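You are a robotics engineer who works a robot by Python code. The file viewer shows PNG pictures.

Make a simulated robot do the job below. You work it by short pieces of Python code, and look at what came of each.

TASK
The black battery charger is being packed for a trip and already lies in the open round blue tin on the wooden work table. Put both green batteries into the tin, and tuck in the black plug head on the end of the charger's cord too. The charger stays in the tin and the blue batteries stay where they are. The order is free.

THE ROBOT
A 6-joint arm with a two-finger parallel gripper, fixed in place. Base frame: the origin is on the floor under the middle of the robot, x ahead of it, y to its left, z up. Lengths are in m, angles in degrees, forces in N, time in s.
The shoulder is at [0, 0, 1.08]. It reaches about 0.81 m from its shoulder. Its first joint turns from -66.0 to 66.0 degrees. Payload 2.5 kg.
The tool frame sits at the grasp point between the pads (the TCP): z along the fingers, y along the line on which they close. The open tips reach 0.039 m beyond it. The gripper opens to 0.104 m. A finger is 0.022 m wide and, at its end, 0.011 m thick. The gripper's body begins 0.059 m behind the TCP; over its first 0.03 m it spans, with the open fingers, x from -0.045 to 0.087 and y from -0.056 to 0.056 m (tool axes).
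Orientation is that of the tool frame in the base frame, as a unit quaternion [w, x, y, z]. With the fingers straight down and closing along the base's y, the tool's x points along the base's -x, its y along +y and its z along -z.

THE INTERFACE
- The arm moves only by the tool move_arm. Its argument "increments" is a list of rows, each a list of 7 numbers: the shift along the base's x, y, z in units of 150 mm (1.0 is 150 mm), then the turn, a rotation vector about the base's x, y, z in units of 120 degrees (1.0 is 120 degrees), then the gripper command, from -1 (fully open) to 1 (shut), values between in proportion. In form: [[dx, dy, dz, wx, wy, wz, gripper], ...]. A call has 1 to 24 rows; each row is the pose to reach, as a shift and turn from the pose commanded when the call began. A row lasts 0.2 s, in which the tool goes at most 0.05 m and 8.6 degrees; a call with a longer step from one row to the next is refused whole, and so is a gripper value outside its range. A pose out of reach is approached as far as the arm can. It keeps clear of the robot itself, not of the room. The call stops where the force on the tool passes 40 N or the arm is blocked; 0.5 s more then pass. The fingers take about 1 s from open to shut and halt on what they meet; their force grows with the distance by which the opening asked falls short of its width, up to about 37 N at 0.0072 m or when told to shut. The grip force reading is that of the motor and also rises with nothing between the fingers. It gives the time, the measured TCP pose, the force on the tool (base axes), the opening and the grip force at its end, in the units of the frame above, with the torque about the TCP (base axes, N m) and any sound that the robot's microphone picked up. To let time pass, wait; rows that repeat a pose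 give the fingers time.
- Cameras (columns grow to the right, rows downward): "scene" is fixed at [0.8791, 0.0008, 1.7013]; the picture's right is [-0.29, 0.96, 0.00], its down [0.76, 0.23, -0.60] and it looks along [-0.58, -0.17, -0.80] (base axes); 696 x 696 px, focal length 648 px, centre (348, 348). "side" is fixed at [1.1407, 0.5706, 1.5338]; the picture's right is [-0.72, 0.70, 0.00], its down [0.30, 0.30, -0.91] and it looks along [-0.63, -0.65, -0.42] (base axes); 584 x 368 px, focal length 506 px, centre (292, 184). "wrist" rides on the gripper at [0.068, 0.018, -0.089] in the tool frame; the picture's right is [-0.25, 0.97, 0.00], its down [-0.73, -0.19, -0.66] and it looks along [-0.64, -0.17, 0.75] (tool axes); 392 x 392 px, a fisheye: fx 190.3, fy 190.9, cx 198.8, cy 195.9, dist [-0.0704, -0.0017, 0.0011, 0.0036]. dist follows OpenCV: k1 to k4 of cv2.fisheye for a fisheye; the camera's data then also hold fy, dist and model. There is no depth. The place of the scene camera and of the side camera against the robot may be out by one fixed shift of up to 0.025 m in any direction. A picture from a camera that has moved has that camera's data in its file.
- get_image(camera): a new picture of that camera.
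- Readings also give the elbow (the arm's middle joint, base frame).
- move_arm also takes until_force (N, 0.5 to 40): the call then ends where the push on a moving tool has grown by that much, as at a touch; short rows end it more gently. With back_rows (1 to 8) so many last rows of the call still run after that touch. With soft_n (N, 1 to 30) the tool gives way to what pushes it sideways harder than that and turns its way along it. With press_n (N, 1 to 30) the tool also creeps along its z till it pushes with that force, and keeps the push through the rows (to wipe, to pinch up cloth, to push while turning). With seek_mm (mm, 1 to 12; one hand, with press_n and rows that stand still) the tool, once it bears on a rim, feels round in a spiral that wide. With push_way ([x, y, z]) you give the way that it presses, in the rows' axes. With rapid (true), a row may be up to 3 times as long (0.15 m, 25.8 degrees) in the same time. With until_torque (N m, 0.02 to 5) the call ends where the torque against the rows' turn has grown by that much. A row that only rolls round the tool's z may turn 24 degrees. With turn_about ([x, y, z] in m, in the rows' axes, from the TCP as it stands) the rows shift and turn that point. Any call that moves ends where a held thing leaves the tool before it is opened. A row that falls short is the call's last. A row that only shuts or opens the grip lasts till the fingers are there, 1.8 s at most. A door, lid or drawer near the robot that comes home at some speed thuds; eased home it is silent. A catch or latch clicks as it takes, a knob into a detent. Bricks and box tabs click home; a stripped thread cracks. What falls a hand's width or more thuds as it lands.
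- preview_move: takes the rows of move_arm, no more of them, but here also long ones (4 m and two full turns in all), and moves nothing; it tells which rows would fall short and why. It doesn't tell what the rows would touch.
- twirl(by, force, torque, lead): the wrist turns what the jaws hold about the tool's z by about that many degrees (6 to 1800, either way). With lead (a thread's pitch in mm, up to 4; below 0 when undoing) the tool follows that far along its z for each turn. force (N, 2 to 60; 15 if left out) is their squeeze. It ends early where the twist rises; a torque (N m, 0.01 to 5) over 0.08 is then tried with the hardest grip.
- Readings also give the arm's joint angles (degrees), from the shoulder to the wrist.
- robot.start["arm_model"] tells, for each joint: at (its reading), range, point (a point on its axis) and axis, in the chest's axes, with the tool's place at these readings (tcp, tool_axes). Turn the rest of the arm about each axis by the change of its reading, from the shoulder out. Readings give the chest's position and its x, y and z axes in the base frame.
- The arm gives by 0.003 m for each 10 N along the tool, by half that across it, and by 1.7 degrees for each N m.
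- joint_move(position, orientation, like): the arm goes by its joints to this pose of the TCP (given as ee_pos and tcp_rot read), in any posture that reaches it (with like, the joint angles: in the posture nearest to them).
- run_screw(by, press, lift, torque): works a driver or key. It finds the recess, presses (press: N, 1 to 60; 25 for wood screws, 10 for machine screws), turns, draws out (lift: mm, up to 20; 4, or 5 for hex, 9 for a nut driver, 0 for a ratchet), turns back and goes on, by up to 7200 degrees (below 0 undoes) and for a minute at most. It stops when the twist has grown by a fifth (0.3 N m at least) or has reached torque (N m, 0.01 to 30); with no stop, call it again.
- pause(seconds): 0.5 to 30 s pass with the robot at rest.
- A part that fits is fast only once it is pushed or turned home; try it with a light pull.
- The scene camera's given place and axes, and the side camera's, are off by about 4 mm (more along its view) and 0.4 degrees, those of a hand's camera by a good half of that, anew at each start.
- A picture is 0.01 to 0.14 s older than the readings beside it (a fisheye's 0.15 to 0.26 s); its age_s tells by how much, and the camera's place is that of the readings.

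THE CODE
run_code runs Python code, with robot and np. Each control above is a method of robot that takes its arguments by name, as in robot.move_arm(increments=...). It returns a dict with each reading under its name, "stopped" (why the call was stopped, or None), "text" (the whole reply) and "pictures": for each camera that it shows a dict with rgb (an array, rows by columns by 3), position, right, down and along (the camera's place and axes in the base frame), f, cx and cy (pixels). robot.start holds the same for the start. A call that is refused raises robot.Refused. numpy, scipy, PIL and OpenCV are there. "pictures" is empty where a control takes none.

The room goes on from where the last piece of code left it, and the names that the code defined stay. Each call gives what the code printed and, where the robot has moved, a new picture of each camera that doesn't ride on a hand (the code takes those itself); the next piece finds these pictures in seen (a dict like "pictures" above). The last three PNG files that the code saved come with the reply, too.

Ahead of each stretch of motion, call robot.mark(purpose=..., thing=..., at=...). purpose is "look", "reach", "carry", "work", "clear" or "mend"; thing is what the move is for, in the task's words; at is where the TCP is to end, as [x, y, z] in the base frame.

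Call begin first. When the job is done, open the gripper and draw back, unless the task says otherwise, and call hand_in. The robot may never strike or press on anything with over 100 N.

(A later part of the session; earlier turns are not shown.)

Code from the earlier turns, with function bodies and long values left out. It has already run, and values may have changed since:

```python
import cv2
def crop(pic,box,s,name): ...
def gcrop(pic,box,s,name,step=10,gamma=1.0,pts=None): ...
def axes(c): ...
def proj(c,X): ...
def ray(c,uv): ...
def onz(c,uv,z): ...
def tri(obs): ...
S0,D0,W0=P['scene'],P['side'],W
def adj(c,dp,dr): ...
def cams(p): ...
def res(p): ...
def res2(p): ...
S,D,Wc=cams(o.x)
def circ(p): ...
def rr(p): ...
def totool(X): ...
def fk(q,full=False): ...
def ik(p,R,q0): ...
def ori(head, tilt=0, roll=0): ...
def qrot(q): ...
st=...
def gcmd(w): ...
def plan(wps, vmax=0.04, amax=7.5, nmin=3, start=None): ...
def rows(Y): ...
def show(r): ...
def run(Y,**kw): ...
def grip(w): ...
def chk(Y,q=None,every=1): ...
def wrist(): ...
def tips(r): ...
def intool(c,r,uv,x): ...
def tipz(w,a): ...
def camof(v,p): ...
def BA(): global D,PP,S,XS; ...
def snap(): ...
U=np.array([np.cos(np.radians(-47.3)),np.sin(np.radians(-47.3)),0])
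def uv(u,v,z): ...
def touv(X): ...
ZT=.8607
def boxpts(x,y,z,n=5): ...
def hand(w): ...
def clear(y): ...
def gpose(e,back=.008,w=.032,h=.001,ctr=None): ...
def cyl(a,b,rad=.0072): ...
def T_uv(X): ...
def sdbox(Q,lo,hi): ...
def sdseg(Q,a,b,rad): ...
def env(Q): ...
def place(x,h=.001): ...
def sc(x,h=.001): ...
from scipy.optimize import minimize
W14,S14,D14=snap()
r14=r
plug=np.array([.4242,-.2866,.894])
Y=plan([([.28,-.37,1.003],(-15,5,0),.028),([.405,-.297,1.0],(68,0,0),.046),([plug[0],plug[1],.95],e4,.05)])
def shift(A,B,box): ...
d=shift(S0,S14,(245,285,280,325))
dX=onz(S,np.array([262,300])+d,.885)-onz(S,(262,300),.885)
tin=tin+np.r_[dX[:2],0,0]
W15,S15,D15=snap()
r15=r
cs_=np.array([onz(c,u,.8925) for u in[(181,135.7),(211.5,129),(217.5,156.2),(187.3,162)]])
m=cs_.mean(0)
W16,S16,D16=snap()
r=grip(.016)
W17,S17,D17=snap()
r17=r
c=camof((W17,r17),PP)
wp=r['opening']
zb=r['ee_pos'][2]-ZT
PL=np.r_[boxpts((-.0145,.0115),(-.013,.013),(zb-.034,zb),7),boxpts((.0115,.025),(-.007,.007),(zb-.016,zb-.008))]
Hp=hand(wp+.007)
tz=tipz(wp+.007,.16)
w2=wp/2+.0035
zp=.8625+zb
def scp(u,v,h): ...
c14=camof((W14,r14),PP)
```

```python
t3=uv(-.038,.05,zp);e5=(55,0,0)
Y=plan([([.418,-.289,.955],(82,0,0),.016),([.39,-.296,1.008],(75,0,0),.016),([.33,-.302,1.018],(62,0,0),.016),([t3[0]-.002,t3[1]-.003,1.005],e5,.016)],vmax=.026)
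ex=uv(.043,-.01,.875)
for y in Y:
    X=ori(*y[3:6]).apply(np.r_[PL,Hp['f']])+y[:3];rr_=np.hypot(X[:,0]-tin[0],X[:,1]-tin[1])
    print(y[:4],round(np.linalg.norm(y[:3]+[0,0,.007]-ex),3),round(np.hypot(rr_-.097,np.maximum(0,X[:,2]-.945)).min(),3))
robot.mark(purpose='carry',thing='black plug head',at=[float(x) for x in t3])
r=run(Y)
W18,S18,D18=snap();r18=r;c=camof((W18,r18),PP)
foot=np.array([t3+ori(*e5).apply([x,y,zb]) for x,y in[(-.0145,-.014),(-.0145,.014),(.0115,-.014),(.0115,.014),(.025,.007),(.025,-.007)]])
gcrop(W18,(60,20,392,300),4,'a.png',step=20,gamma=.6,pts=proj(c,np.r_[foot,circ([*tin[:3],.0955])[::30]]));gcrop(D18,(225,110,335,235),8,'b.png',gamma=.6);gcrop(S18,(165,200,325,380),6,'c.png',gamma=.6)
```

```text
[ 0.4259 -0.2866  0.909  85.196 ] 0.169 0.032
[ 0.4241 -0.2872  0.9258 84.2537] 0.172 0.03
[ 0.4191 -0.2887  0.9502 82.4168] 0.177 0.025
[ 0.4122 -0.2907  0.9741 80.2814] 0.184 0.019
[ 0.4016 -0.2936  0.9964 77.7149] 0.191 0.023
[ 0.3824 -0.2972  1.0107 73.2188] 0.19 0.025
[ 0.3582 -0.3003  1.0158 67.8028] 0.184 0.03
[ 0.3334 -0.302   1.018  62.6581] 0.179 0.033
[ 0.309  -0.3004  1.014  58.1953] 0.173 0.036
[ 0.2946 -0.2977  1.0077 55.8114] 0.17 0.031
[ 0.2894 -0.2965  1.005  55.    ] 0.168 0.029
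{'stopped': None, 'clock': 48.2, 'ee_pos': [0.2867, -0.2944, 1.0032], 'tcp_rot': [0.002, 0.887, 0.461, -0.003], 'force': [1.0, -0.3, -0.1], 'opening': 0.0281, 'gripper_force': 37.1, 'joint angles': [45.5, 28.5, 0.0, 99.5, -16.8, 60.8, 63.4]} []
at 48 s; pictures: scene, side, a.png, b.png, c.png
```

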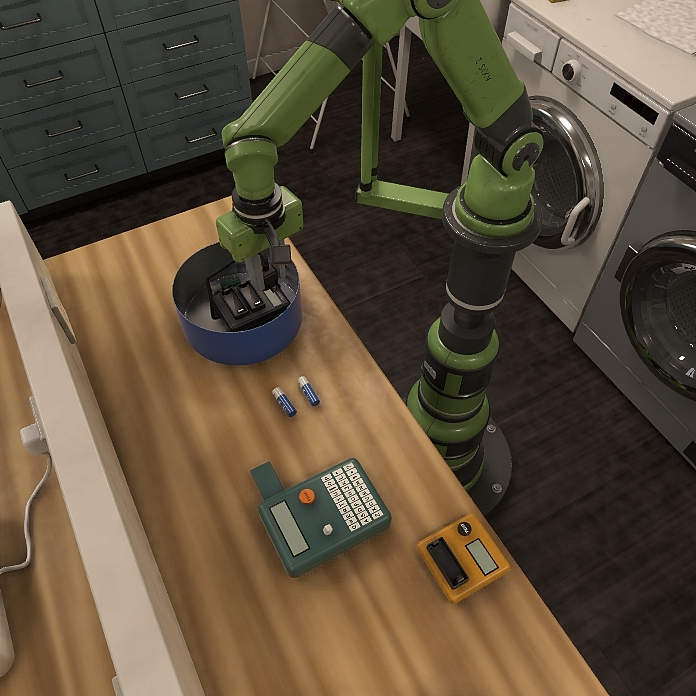

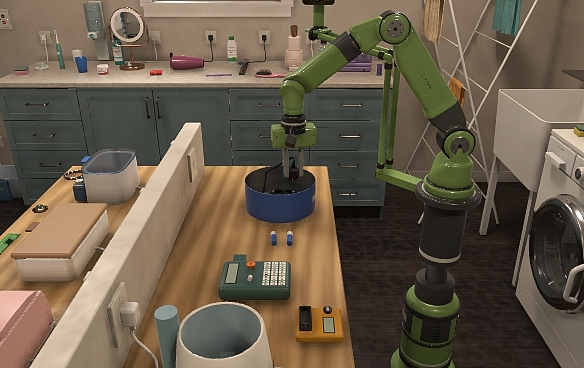

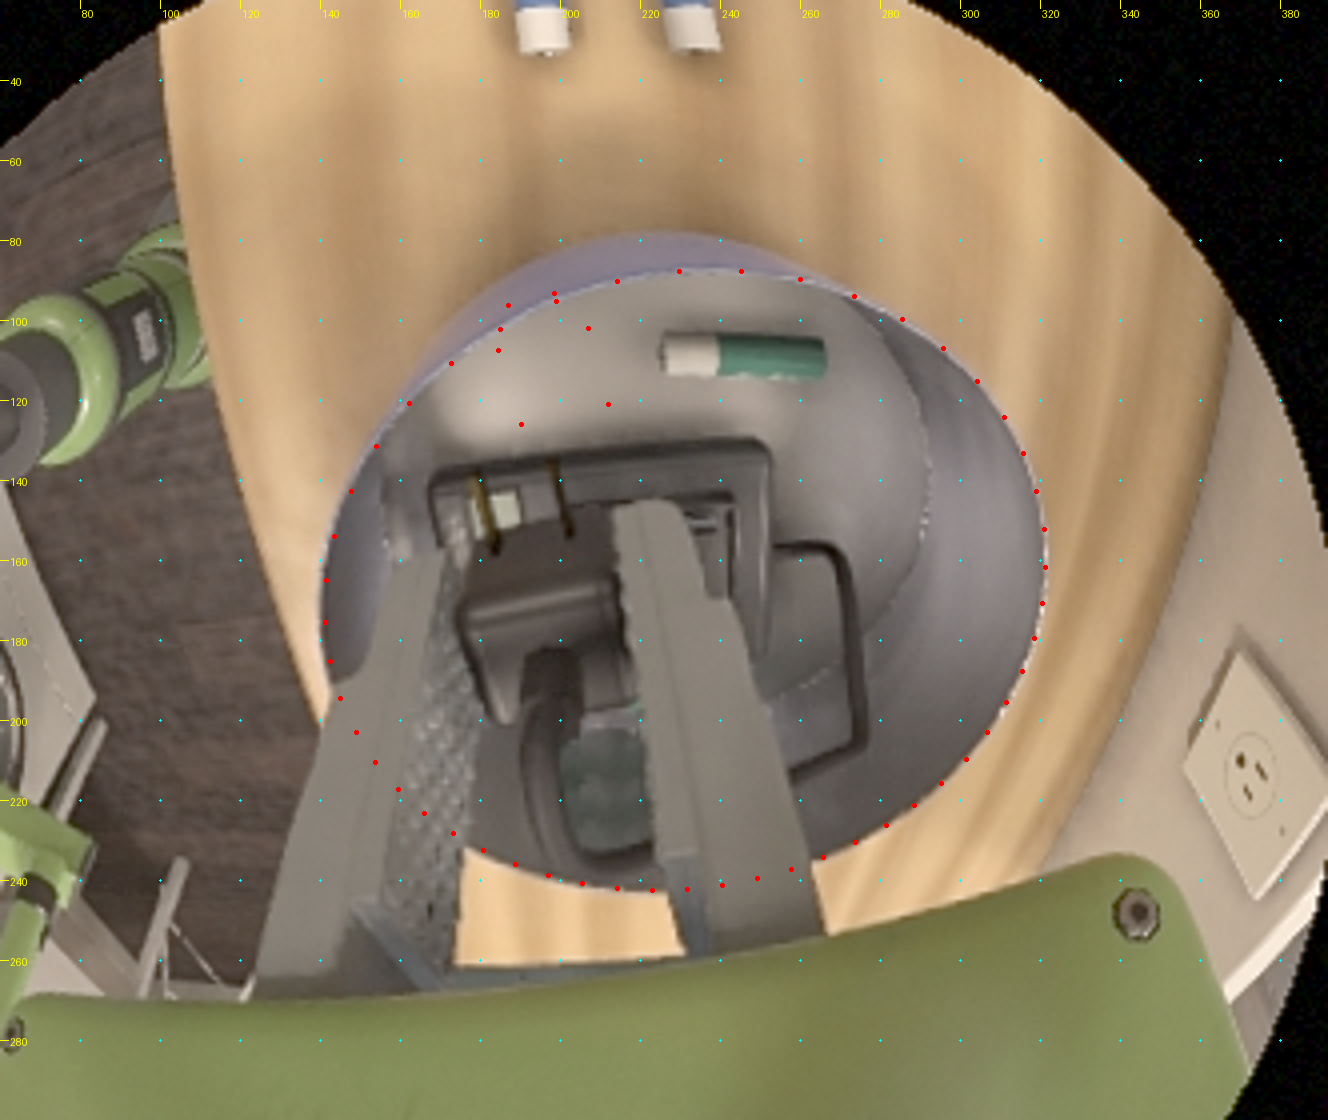

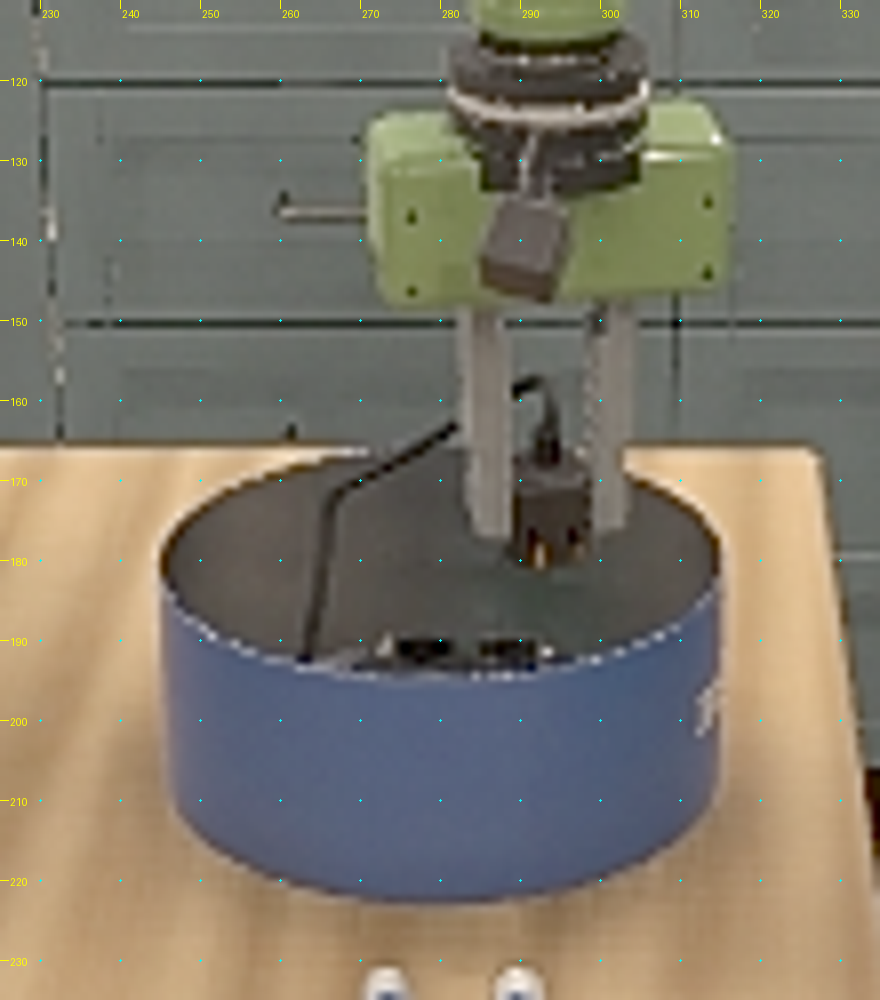

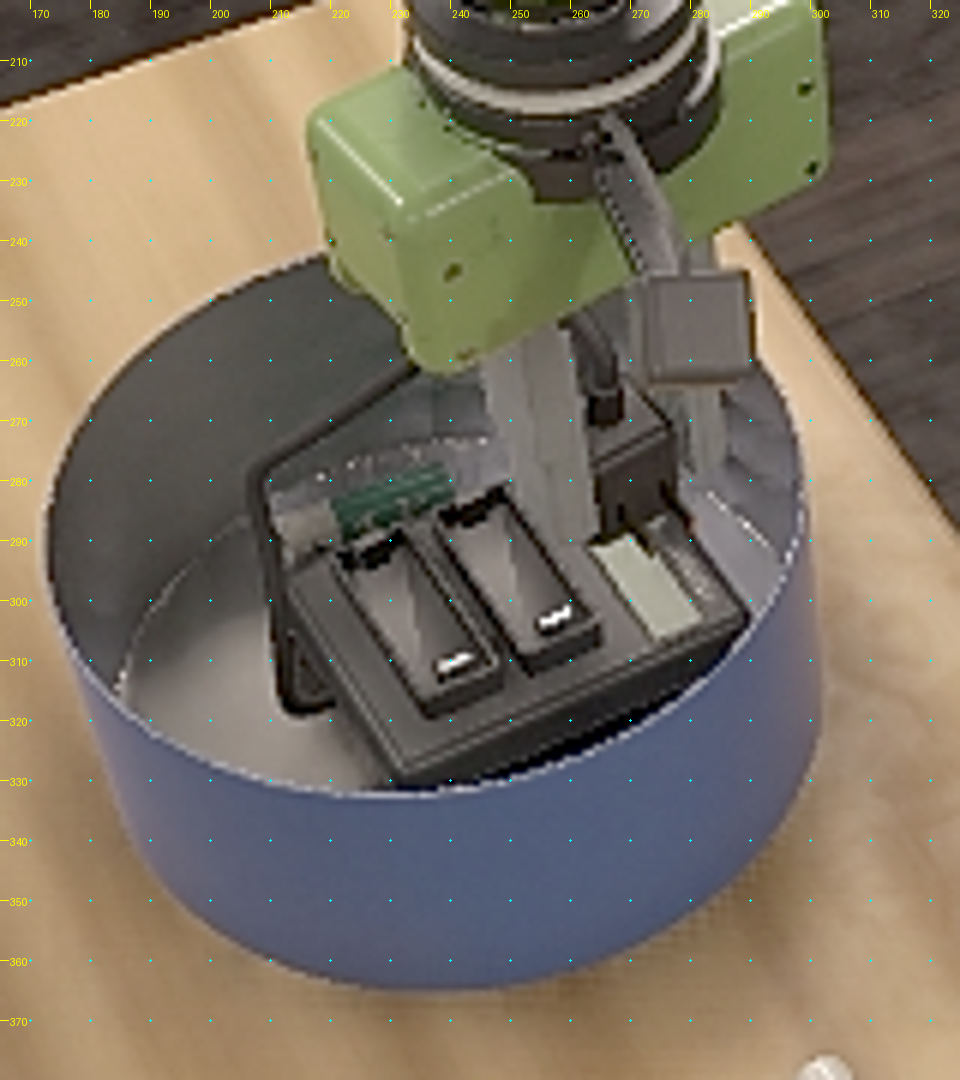

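```python
for n,ob in {'exit':[(S,(220.5,317)),(c,(253,156.5))],'bend':[(S,(213,317)),(c,(268,158))],'kink':[(S,(207.5,279)),(D,(266,172)),(c,(274,205))],'top':[(S,(260,253)),(D,(291.5,158)),(c,(205,233))]}.items():
    X,e=tri(ob);print(n,touv(X),e)
print([touv(onz(c,u,.864)) for u in[(167,138.5),(252,130)]],[touv(onz(S,u,.884)) for u in[(212,294),(290,302.5),(233,331)]])
print(touv(onz(c,(225,108),.869)),touv(onz(c,(266,109.5),.869)),touv(r18['ee_pos']),touv(st['p']))
```

```text
exit [ 0.0338 -0.0089  0.8702] [array([0., 0.]), array([0. , 0.1])]
bend [0.0475 0.0014 0.8898] [array([-0.4, -0.4]), array([-0.3, -0.6])]
kink [ 0.0384 -0.0155  0.9576] [array([-0.2, -0.6]), array([0.4, 0.4]), array([ 1.2, -0.1])]
top [-0.0351  0.0321  1.0226] [array([-0.7, -0.3]), array([ 0.5, -0.4]), array([ 0.9, -3.4])]
[array([-0.0796,  0.0182,  0.864 ]), array([0.0304, 0.0278, 0.864 ])] [array([ 0.0319, -0.05  ,  0.884 ]), array([-0.0761,  0.0234,  0.884 ]), array([0.0277, 0.0385, 0.884 ])]
[-0.0062  0.0581  0.869 ] [0.0453 0.0591 0.869 ] [-0.0405  0.0459  1.0032] [-0.0372  0.0465  1.005 ]
at 48 s; pictures: none, as the robot has not moved
```

```python
t3=uv(-.041,.046,zp-.002);e5=(60,0,0)
robot.mark(purpose='carry',thing='black plug head',at=[float(x) for x in t3])
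r=run(plan([([t3[0],t3[1],.936],e5,.016)],vmax=.022))
W19,S19,D19=snap();r19=r;c=camof((W19,r19),PP)
foot=np.array([t3+ori(*e5).apply([x,y,zb]) for x,y in[(-.0145,-.014),(-.0145,.014),(.0115,-.014),(.0115,.014),(.025,.007),(.025,-.007)]])
gcrop(W19,(60,20,392,300),4,'a.png',step=20,gamma=.6,pts=proj(c,foot));gcrop(D19,(225,110,335,235),8,'b.png',gamma=.6);gcrop(S19,(165,200,325,380),6,'c.png',gamma=.6)
print(touv(r['ee_pos']))
```

```text
{'stopped': None, 'clock': 49.9, 'ee_pos': [0.2864, -0.2918, 0.9344], 'tcp_rot': [0.003, 0.867, 0.498, -0.002], 'force': [-0.1, -0.1, -0.3], 'opening': 0.0281, 'gripper_force': 37.1, 'joint angles': [45.6, 35.4, 0.0, 104.7, -12.4, 46.1, 62.8]} []
[-0.0426  0.0475  0.9344]
at 50 s; pictures: scene, side, a.png, b.png, c.png
```

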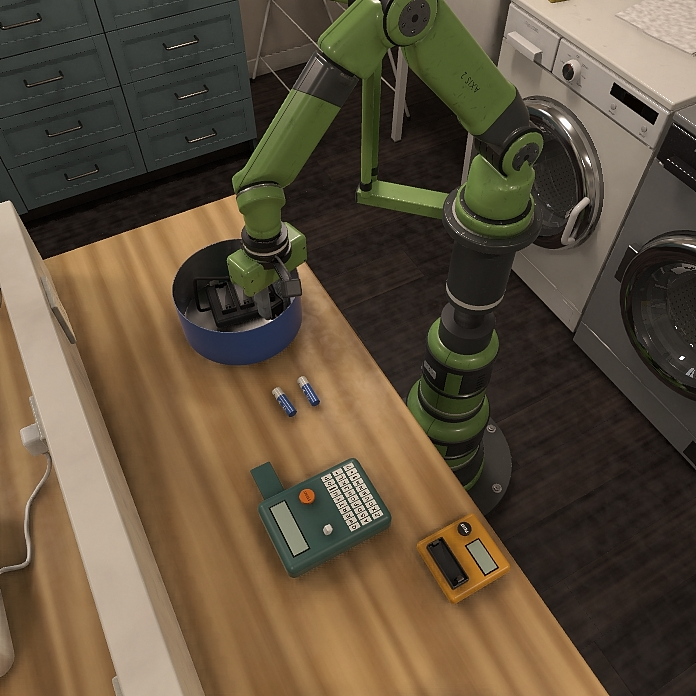

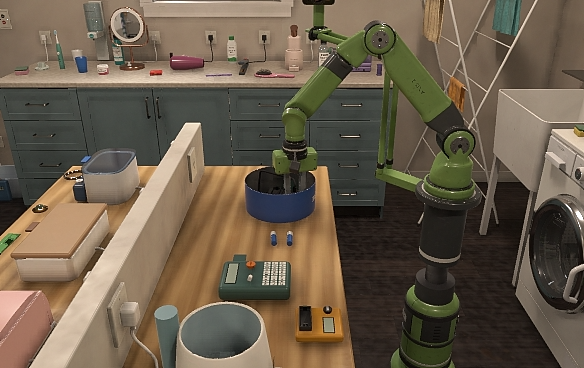

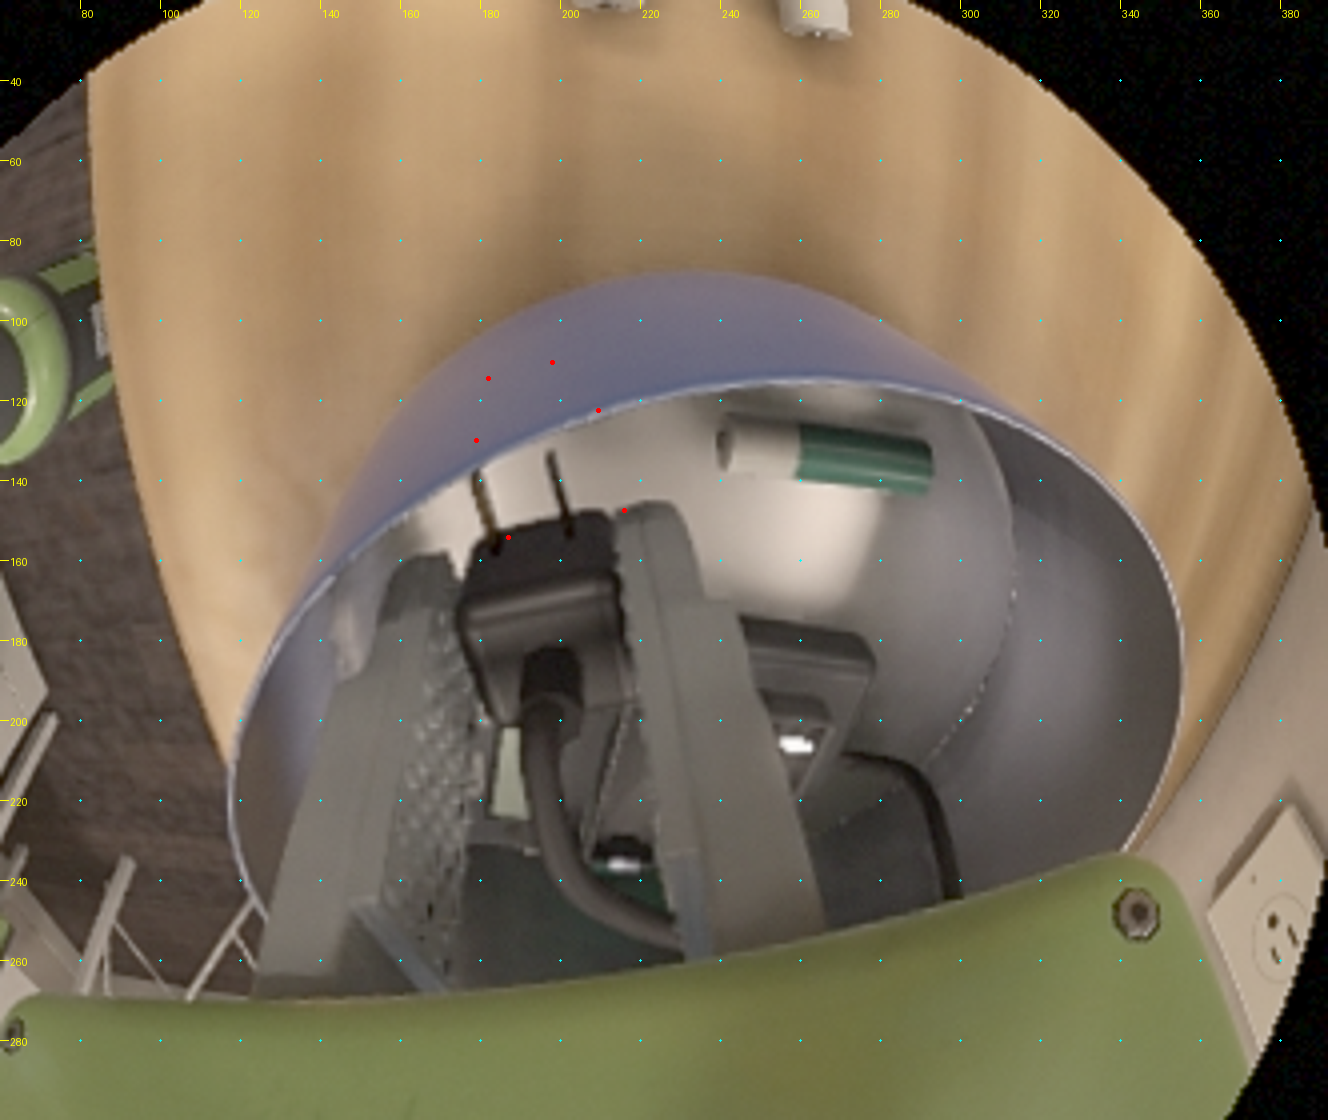

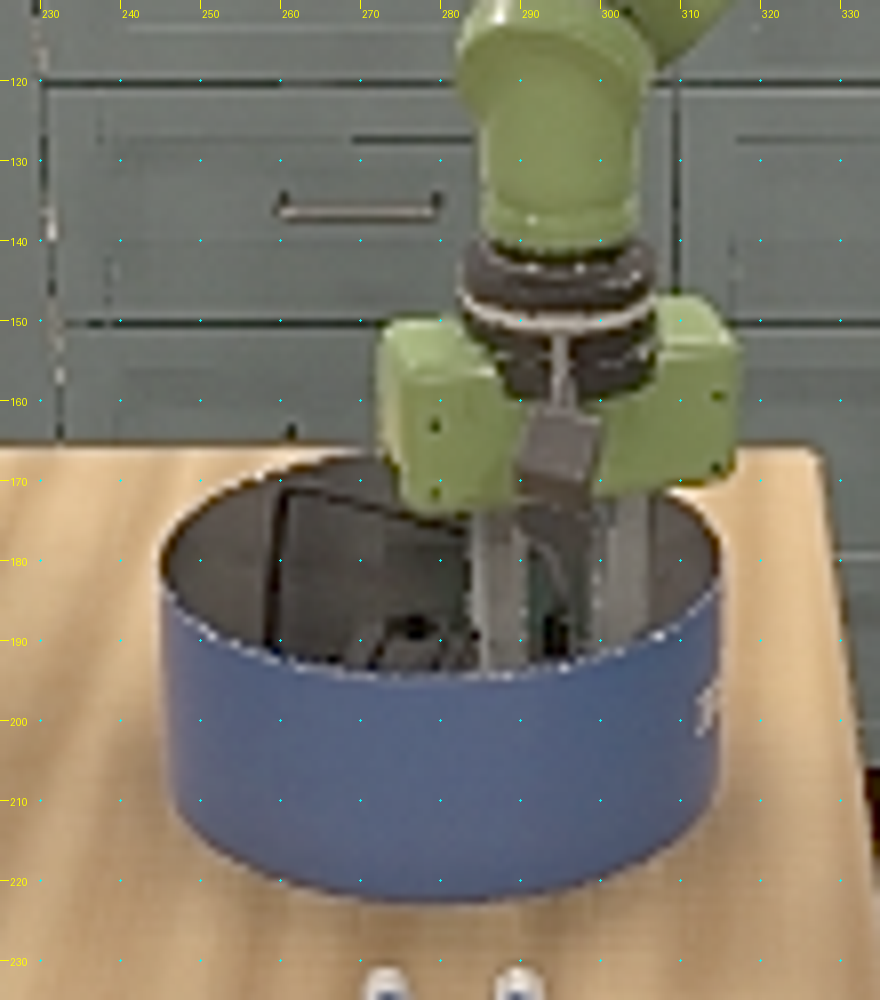

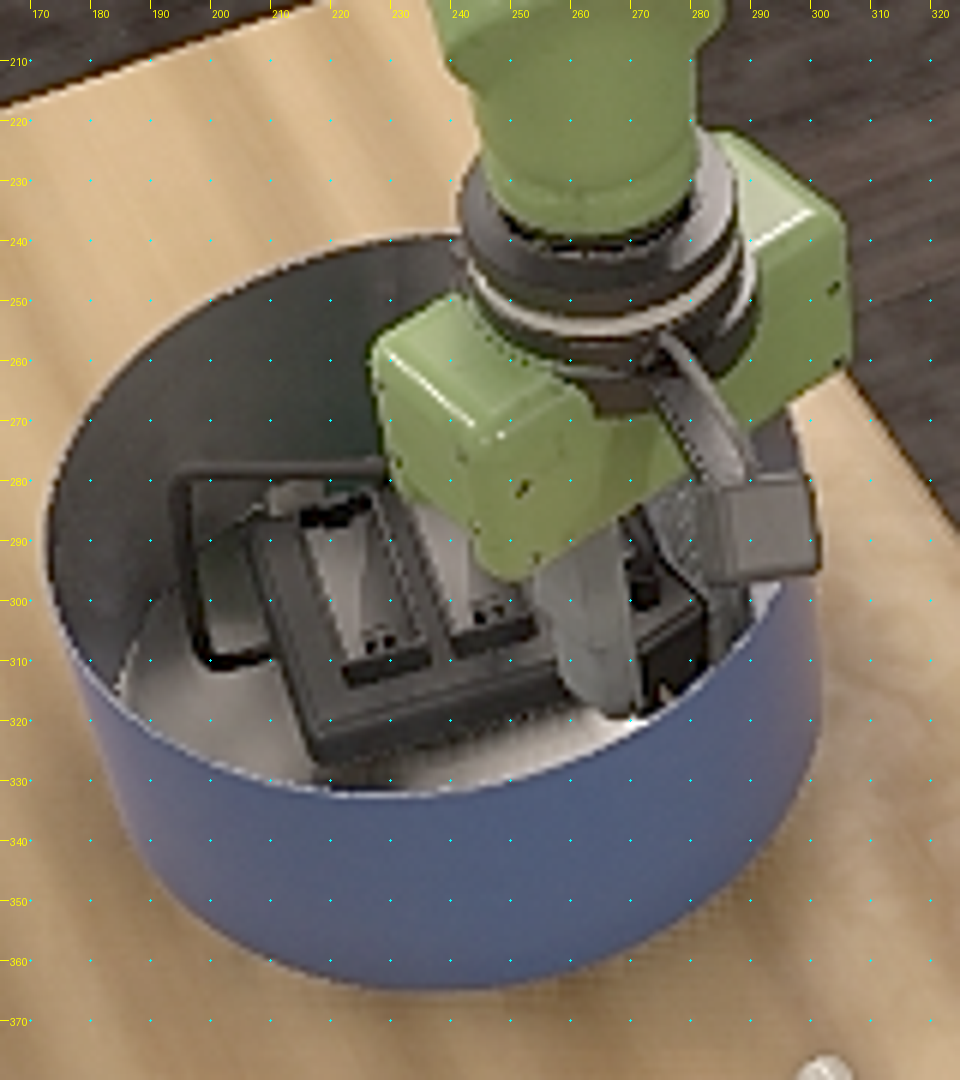

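```python
t3=uv(-.039,.048,zp-.001)
r=run(np.array([np.r_[t3,62,0,0,.016]]),until_force=2)
W20,S20,D20=snap();r20=r
gcrop(W20,(60,20,392,300),3,'a.png',step=20,gamma=.6);gcrop(D20,(225,130,335,235),8,'b.png',gamma=.6);gcrop(S20,(165,200,325,380),6,'c.png',gamma=.6)
print(touv(r['ee_pos']),r['moment'])
```

```text
clock: 52.0
ee_pos: [0.2862, -0.2932, 0.9049]
tcp_rot: [0.003, 0.859, 0.512, -0.002]
force: [1.1, -0.4, 1.3]
moment: [-0.04, 0.03, 0.02]
opening: 0.0281
gripper_force: 36.8
joint angles: [45.4, 39.4, 0.0, 105.3, -11.1, 40.7, 63.1]
elbow: [0.1606, -0.1643, 1.3186]
joints allow a turn about the tool's z of: [110.0, -230.0]
chest position: [0.0008, -0.0009, 1.0797]
chest axes: [[1.0, 0.0, 0.0], [0.0, 1.0, 0.0], [0.0, 0.0, 1.0]]
stopped in row 1: the force on the tool changed by as much as was asked; the commanded pose now lies on the row's line, as far along as the tool got
{'stopped': "stopped in row 1: the force on the tool changed by as much as was asked; the commanded pose now lies on the row's line, as far along as the tool got", 'clock': 52.0, 'ee_pos': [0.2862, -0.2932, 0.9049], 'tcp_rot': [0.003, 0.859, 0.512, -0.002], 'force': [1.1, -0.4, 1.3], 'opening': 0.0281, 'gripper_force': 36.8, 'joint angles': [45.4, 39.4, 0.0, 105.3, -11.1, 40.7, 63.1]} []
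[-0.0417  0.0464  0.9049] [-0.04, 0.03, 0.02]
at 52 s; pictures: scene, side, a.png, b.png, c.png
```

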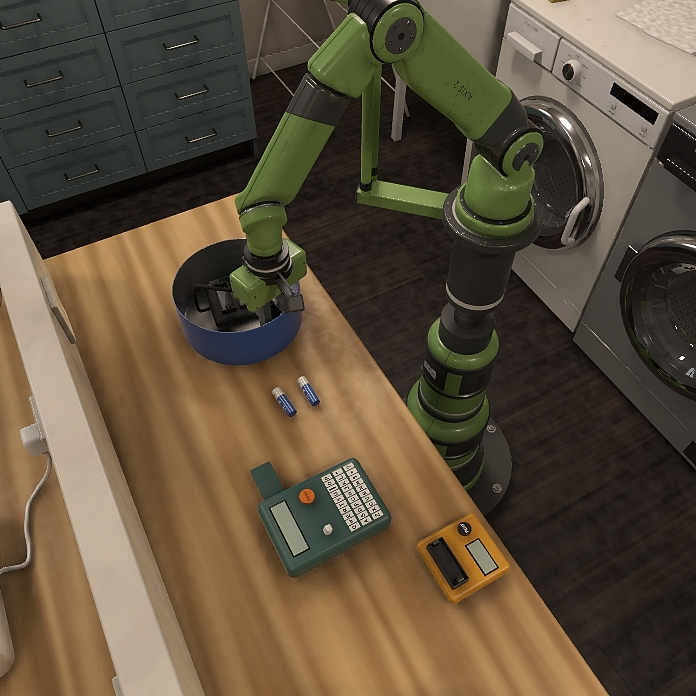

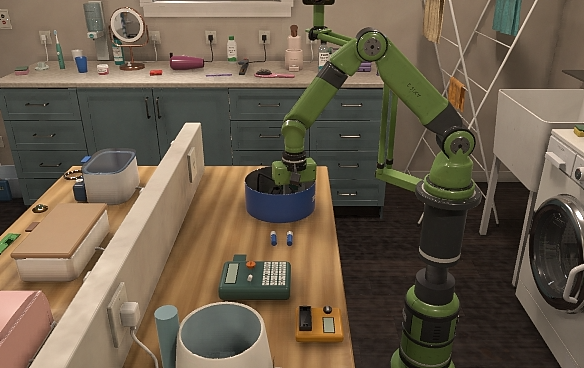

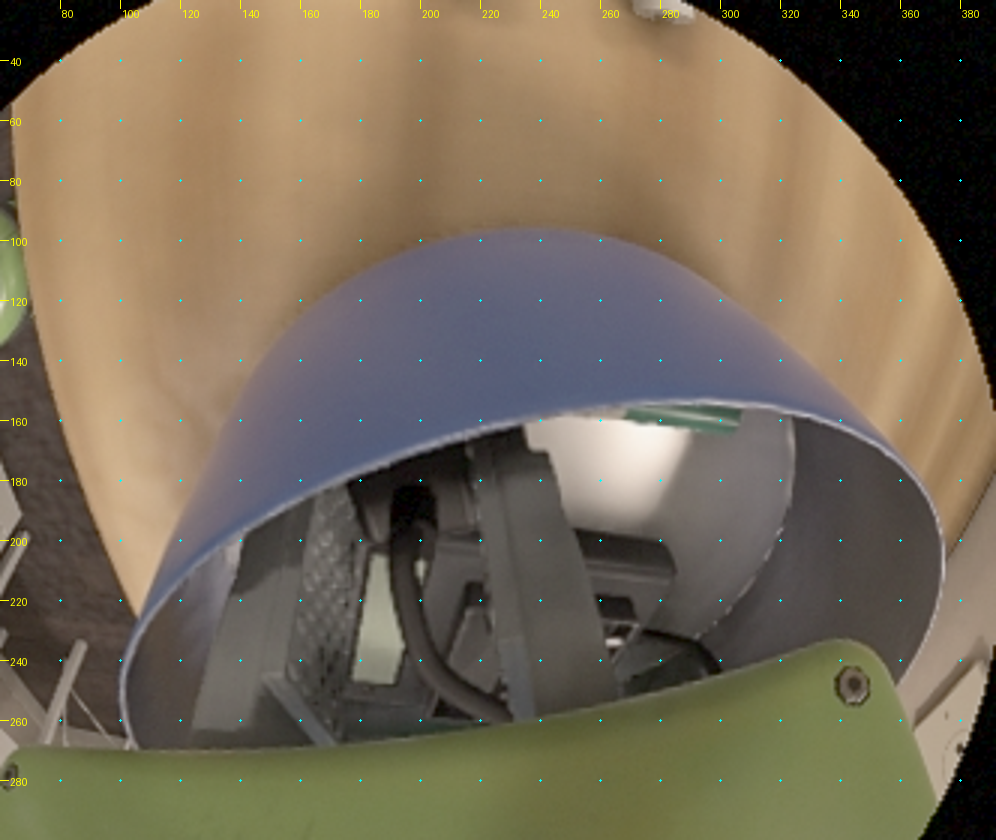

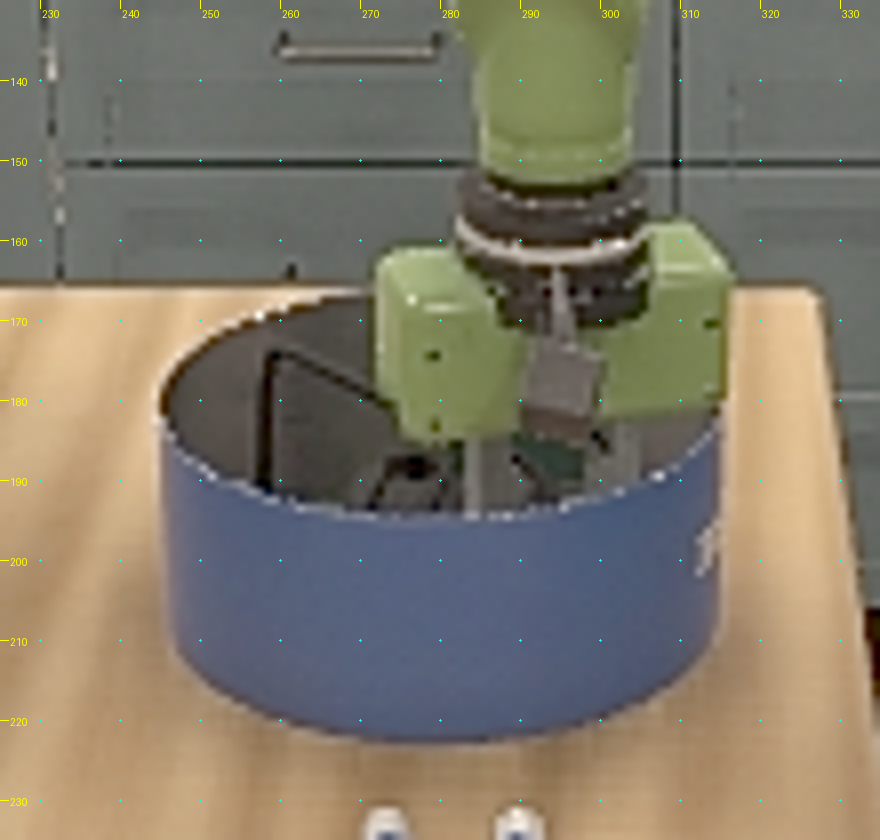

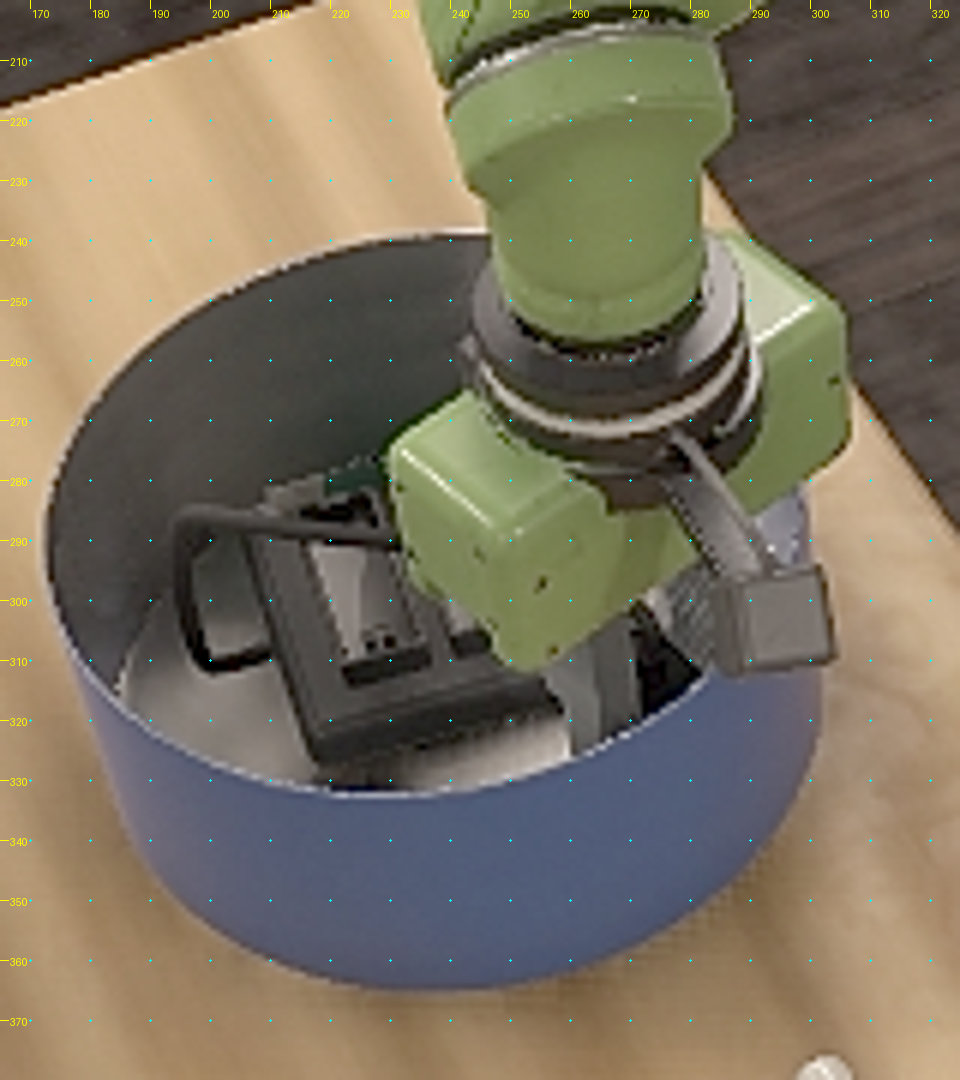

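```python
print('kink',touv(tri([(S,(195.5,286)),(D,(258.7,174))])[0]))
p=st['p'].copy()
robot.mark(purpose='clear',thing='black plug head',at=[float(p[0]),float(p[1]),1.1])
r=run(np.array([np.r_[p+.001*U,st['e'],.031],np.r_[p+.002*U+[0,0,.001],st['e'],.038],np.r_[p+.002*U+[0,0,.002],st['e'],.040]]))
W21,S21,D21=snap();r21=r
gcrop(W21,(60,20,392,300),3,'a.png',step=20,gamma=.6);gcrop(D21,(225,130,335,235),8,'b.png',gamma=.6);gcrop(S21,(165,200,325,380),6,'c.png',gamma=.6)
```

```text
kink [ 0.0594 -0.0116  0.9541]
{'stopped': None, 'clock': 52.9, 'ee_pos': [0.2886, -0.2953, 0.9055], 'tcp_rot': [-0.001, 0.856, 0.516, 0.001], 'force': [1.4, 1.6, 0.5], 'opening': 0.0402, 'gripper_force': 0.8, 'joint angles': [45.7, 39.7, 0.0, 104.3, -10.7, 41.9, 61.3]} []
at 53 s; pictures: scene, side, a.png, b.png, c.png
```

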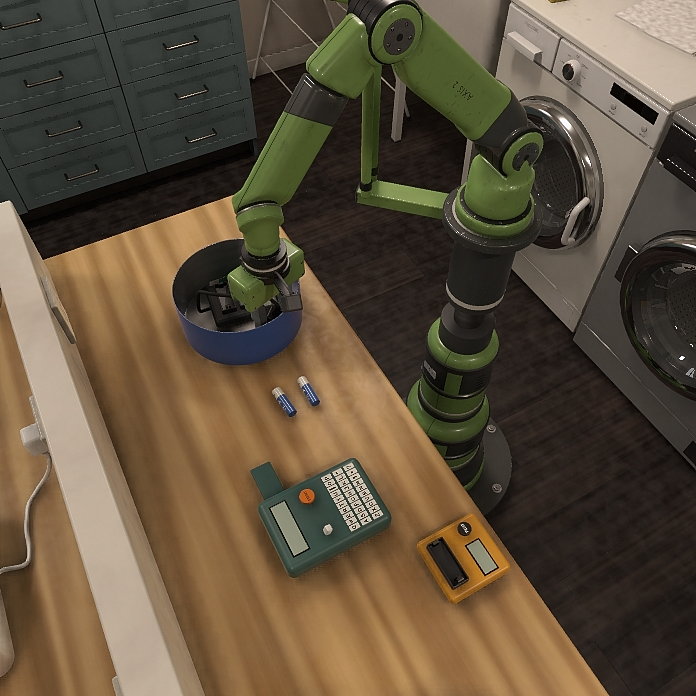

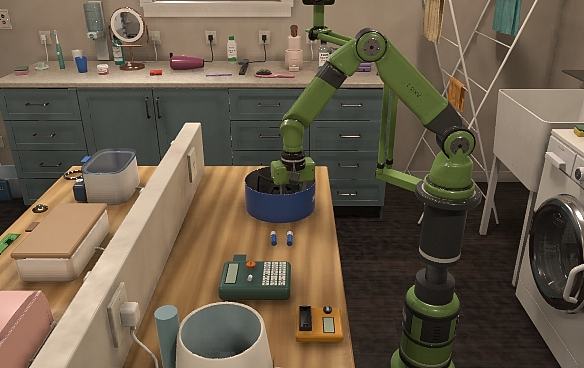

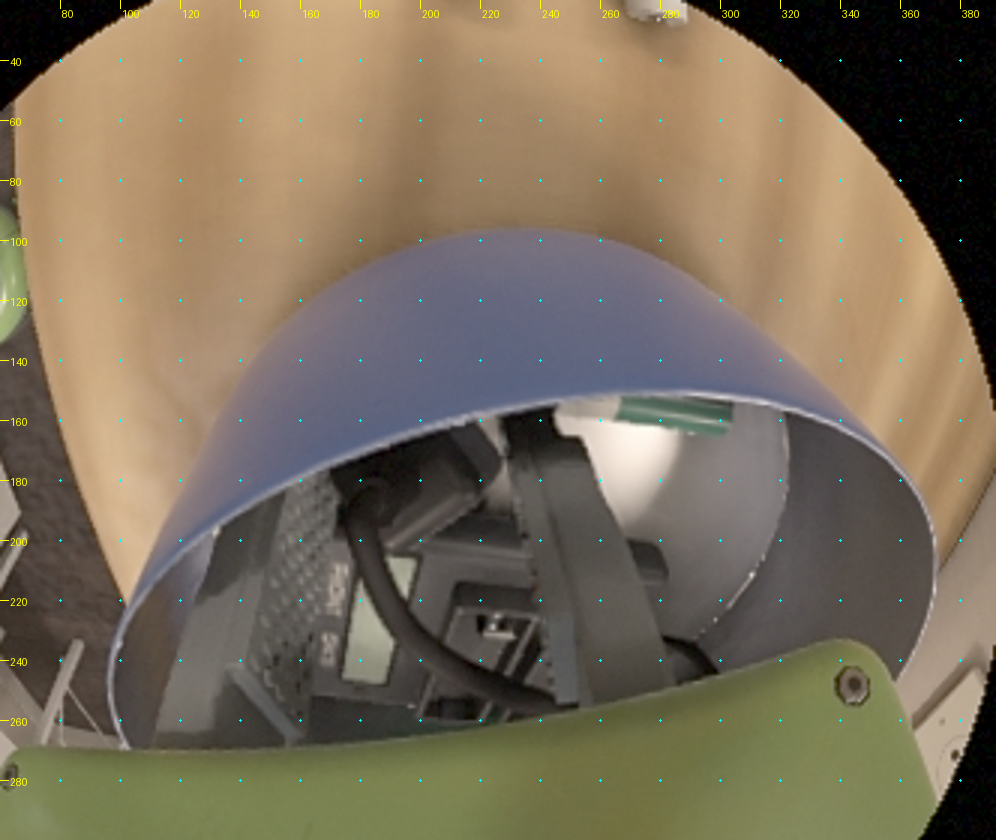

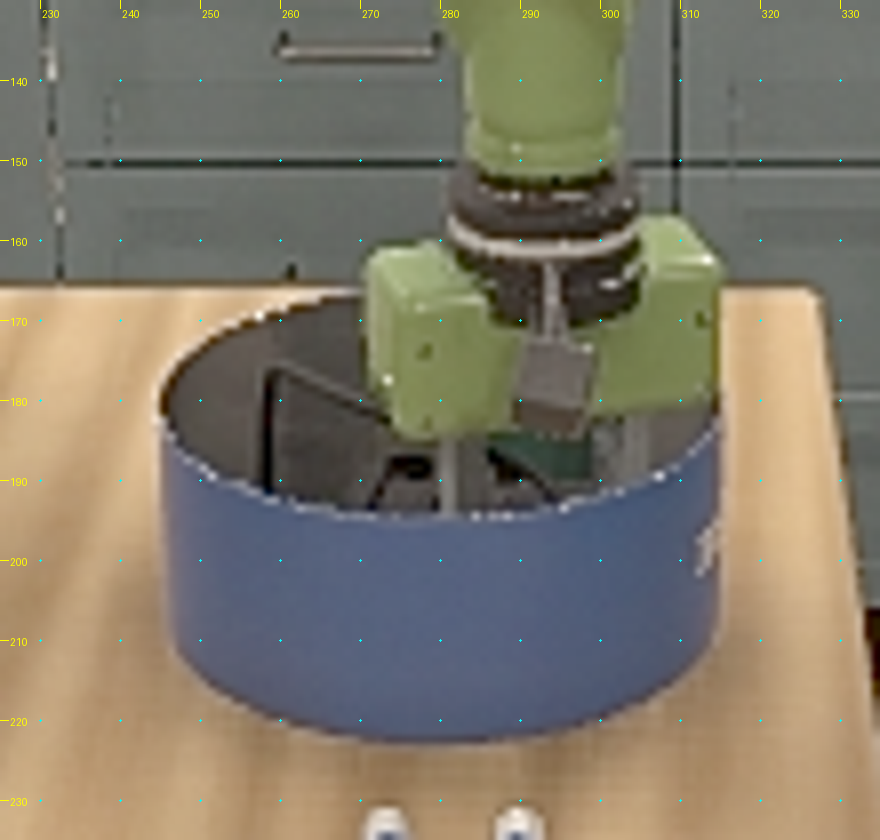

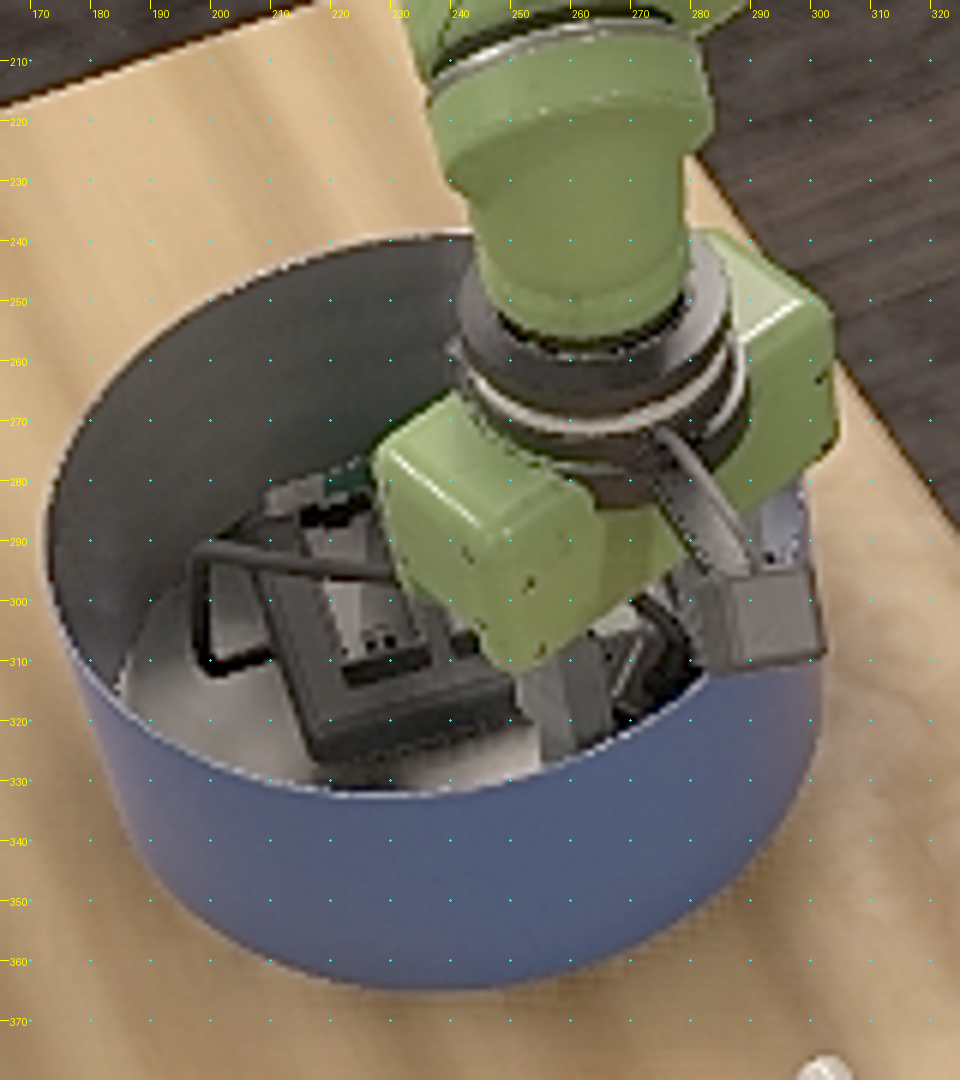

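```python
p=st['p'].copy();ty=ori(*st['e']).apply([0,1,0]);e=st['e'].copy()
robot.mark(purpose='clear',thing='black plug head',at=[float(x) for x in p+.006*ty+[0,0,.05]])
r=run(np.array([np.r_[p+s*ty+[0,0,z],e,w] for s,z,w in[(.003,.003,.045),(.005,.008,.05),(.006,.016,.05),(.006,.026,.05),(.006,.038,.05),(.006,.05,.05)]]))
W22,S22,D22=snap();r22=r
gcrop(W22,(60,20,392,300),3,'a.png',step=20,gamma=.6);gcrop(D22,(225,130,335,235),8,'b.png',gamma=.6);gcrop(S22,(165,200,325,380),6,'c.png',gamma=.6)
```

```text
{'stopped': None, 'clock': 54.6, 'ee_pos': [0.2934, -0.2973, 0.9556], 'tcp_rot': [-0.001, 0.856, 0.516, 0.001], 'force': [-0.2, -0.4, -1.0], 'opening': 0.0502, 'gripper_force': 1.1, 'joint angles': [45.5, 34.3, 0.0, 101.0, -13.6, 52.1, 58.6]} []
at 55 s; pictures: scene, side, a.png, b.png, c.png
```

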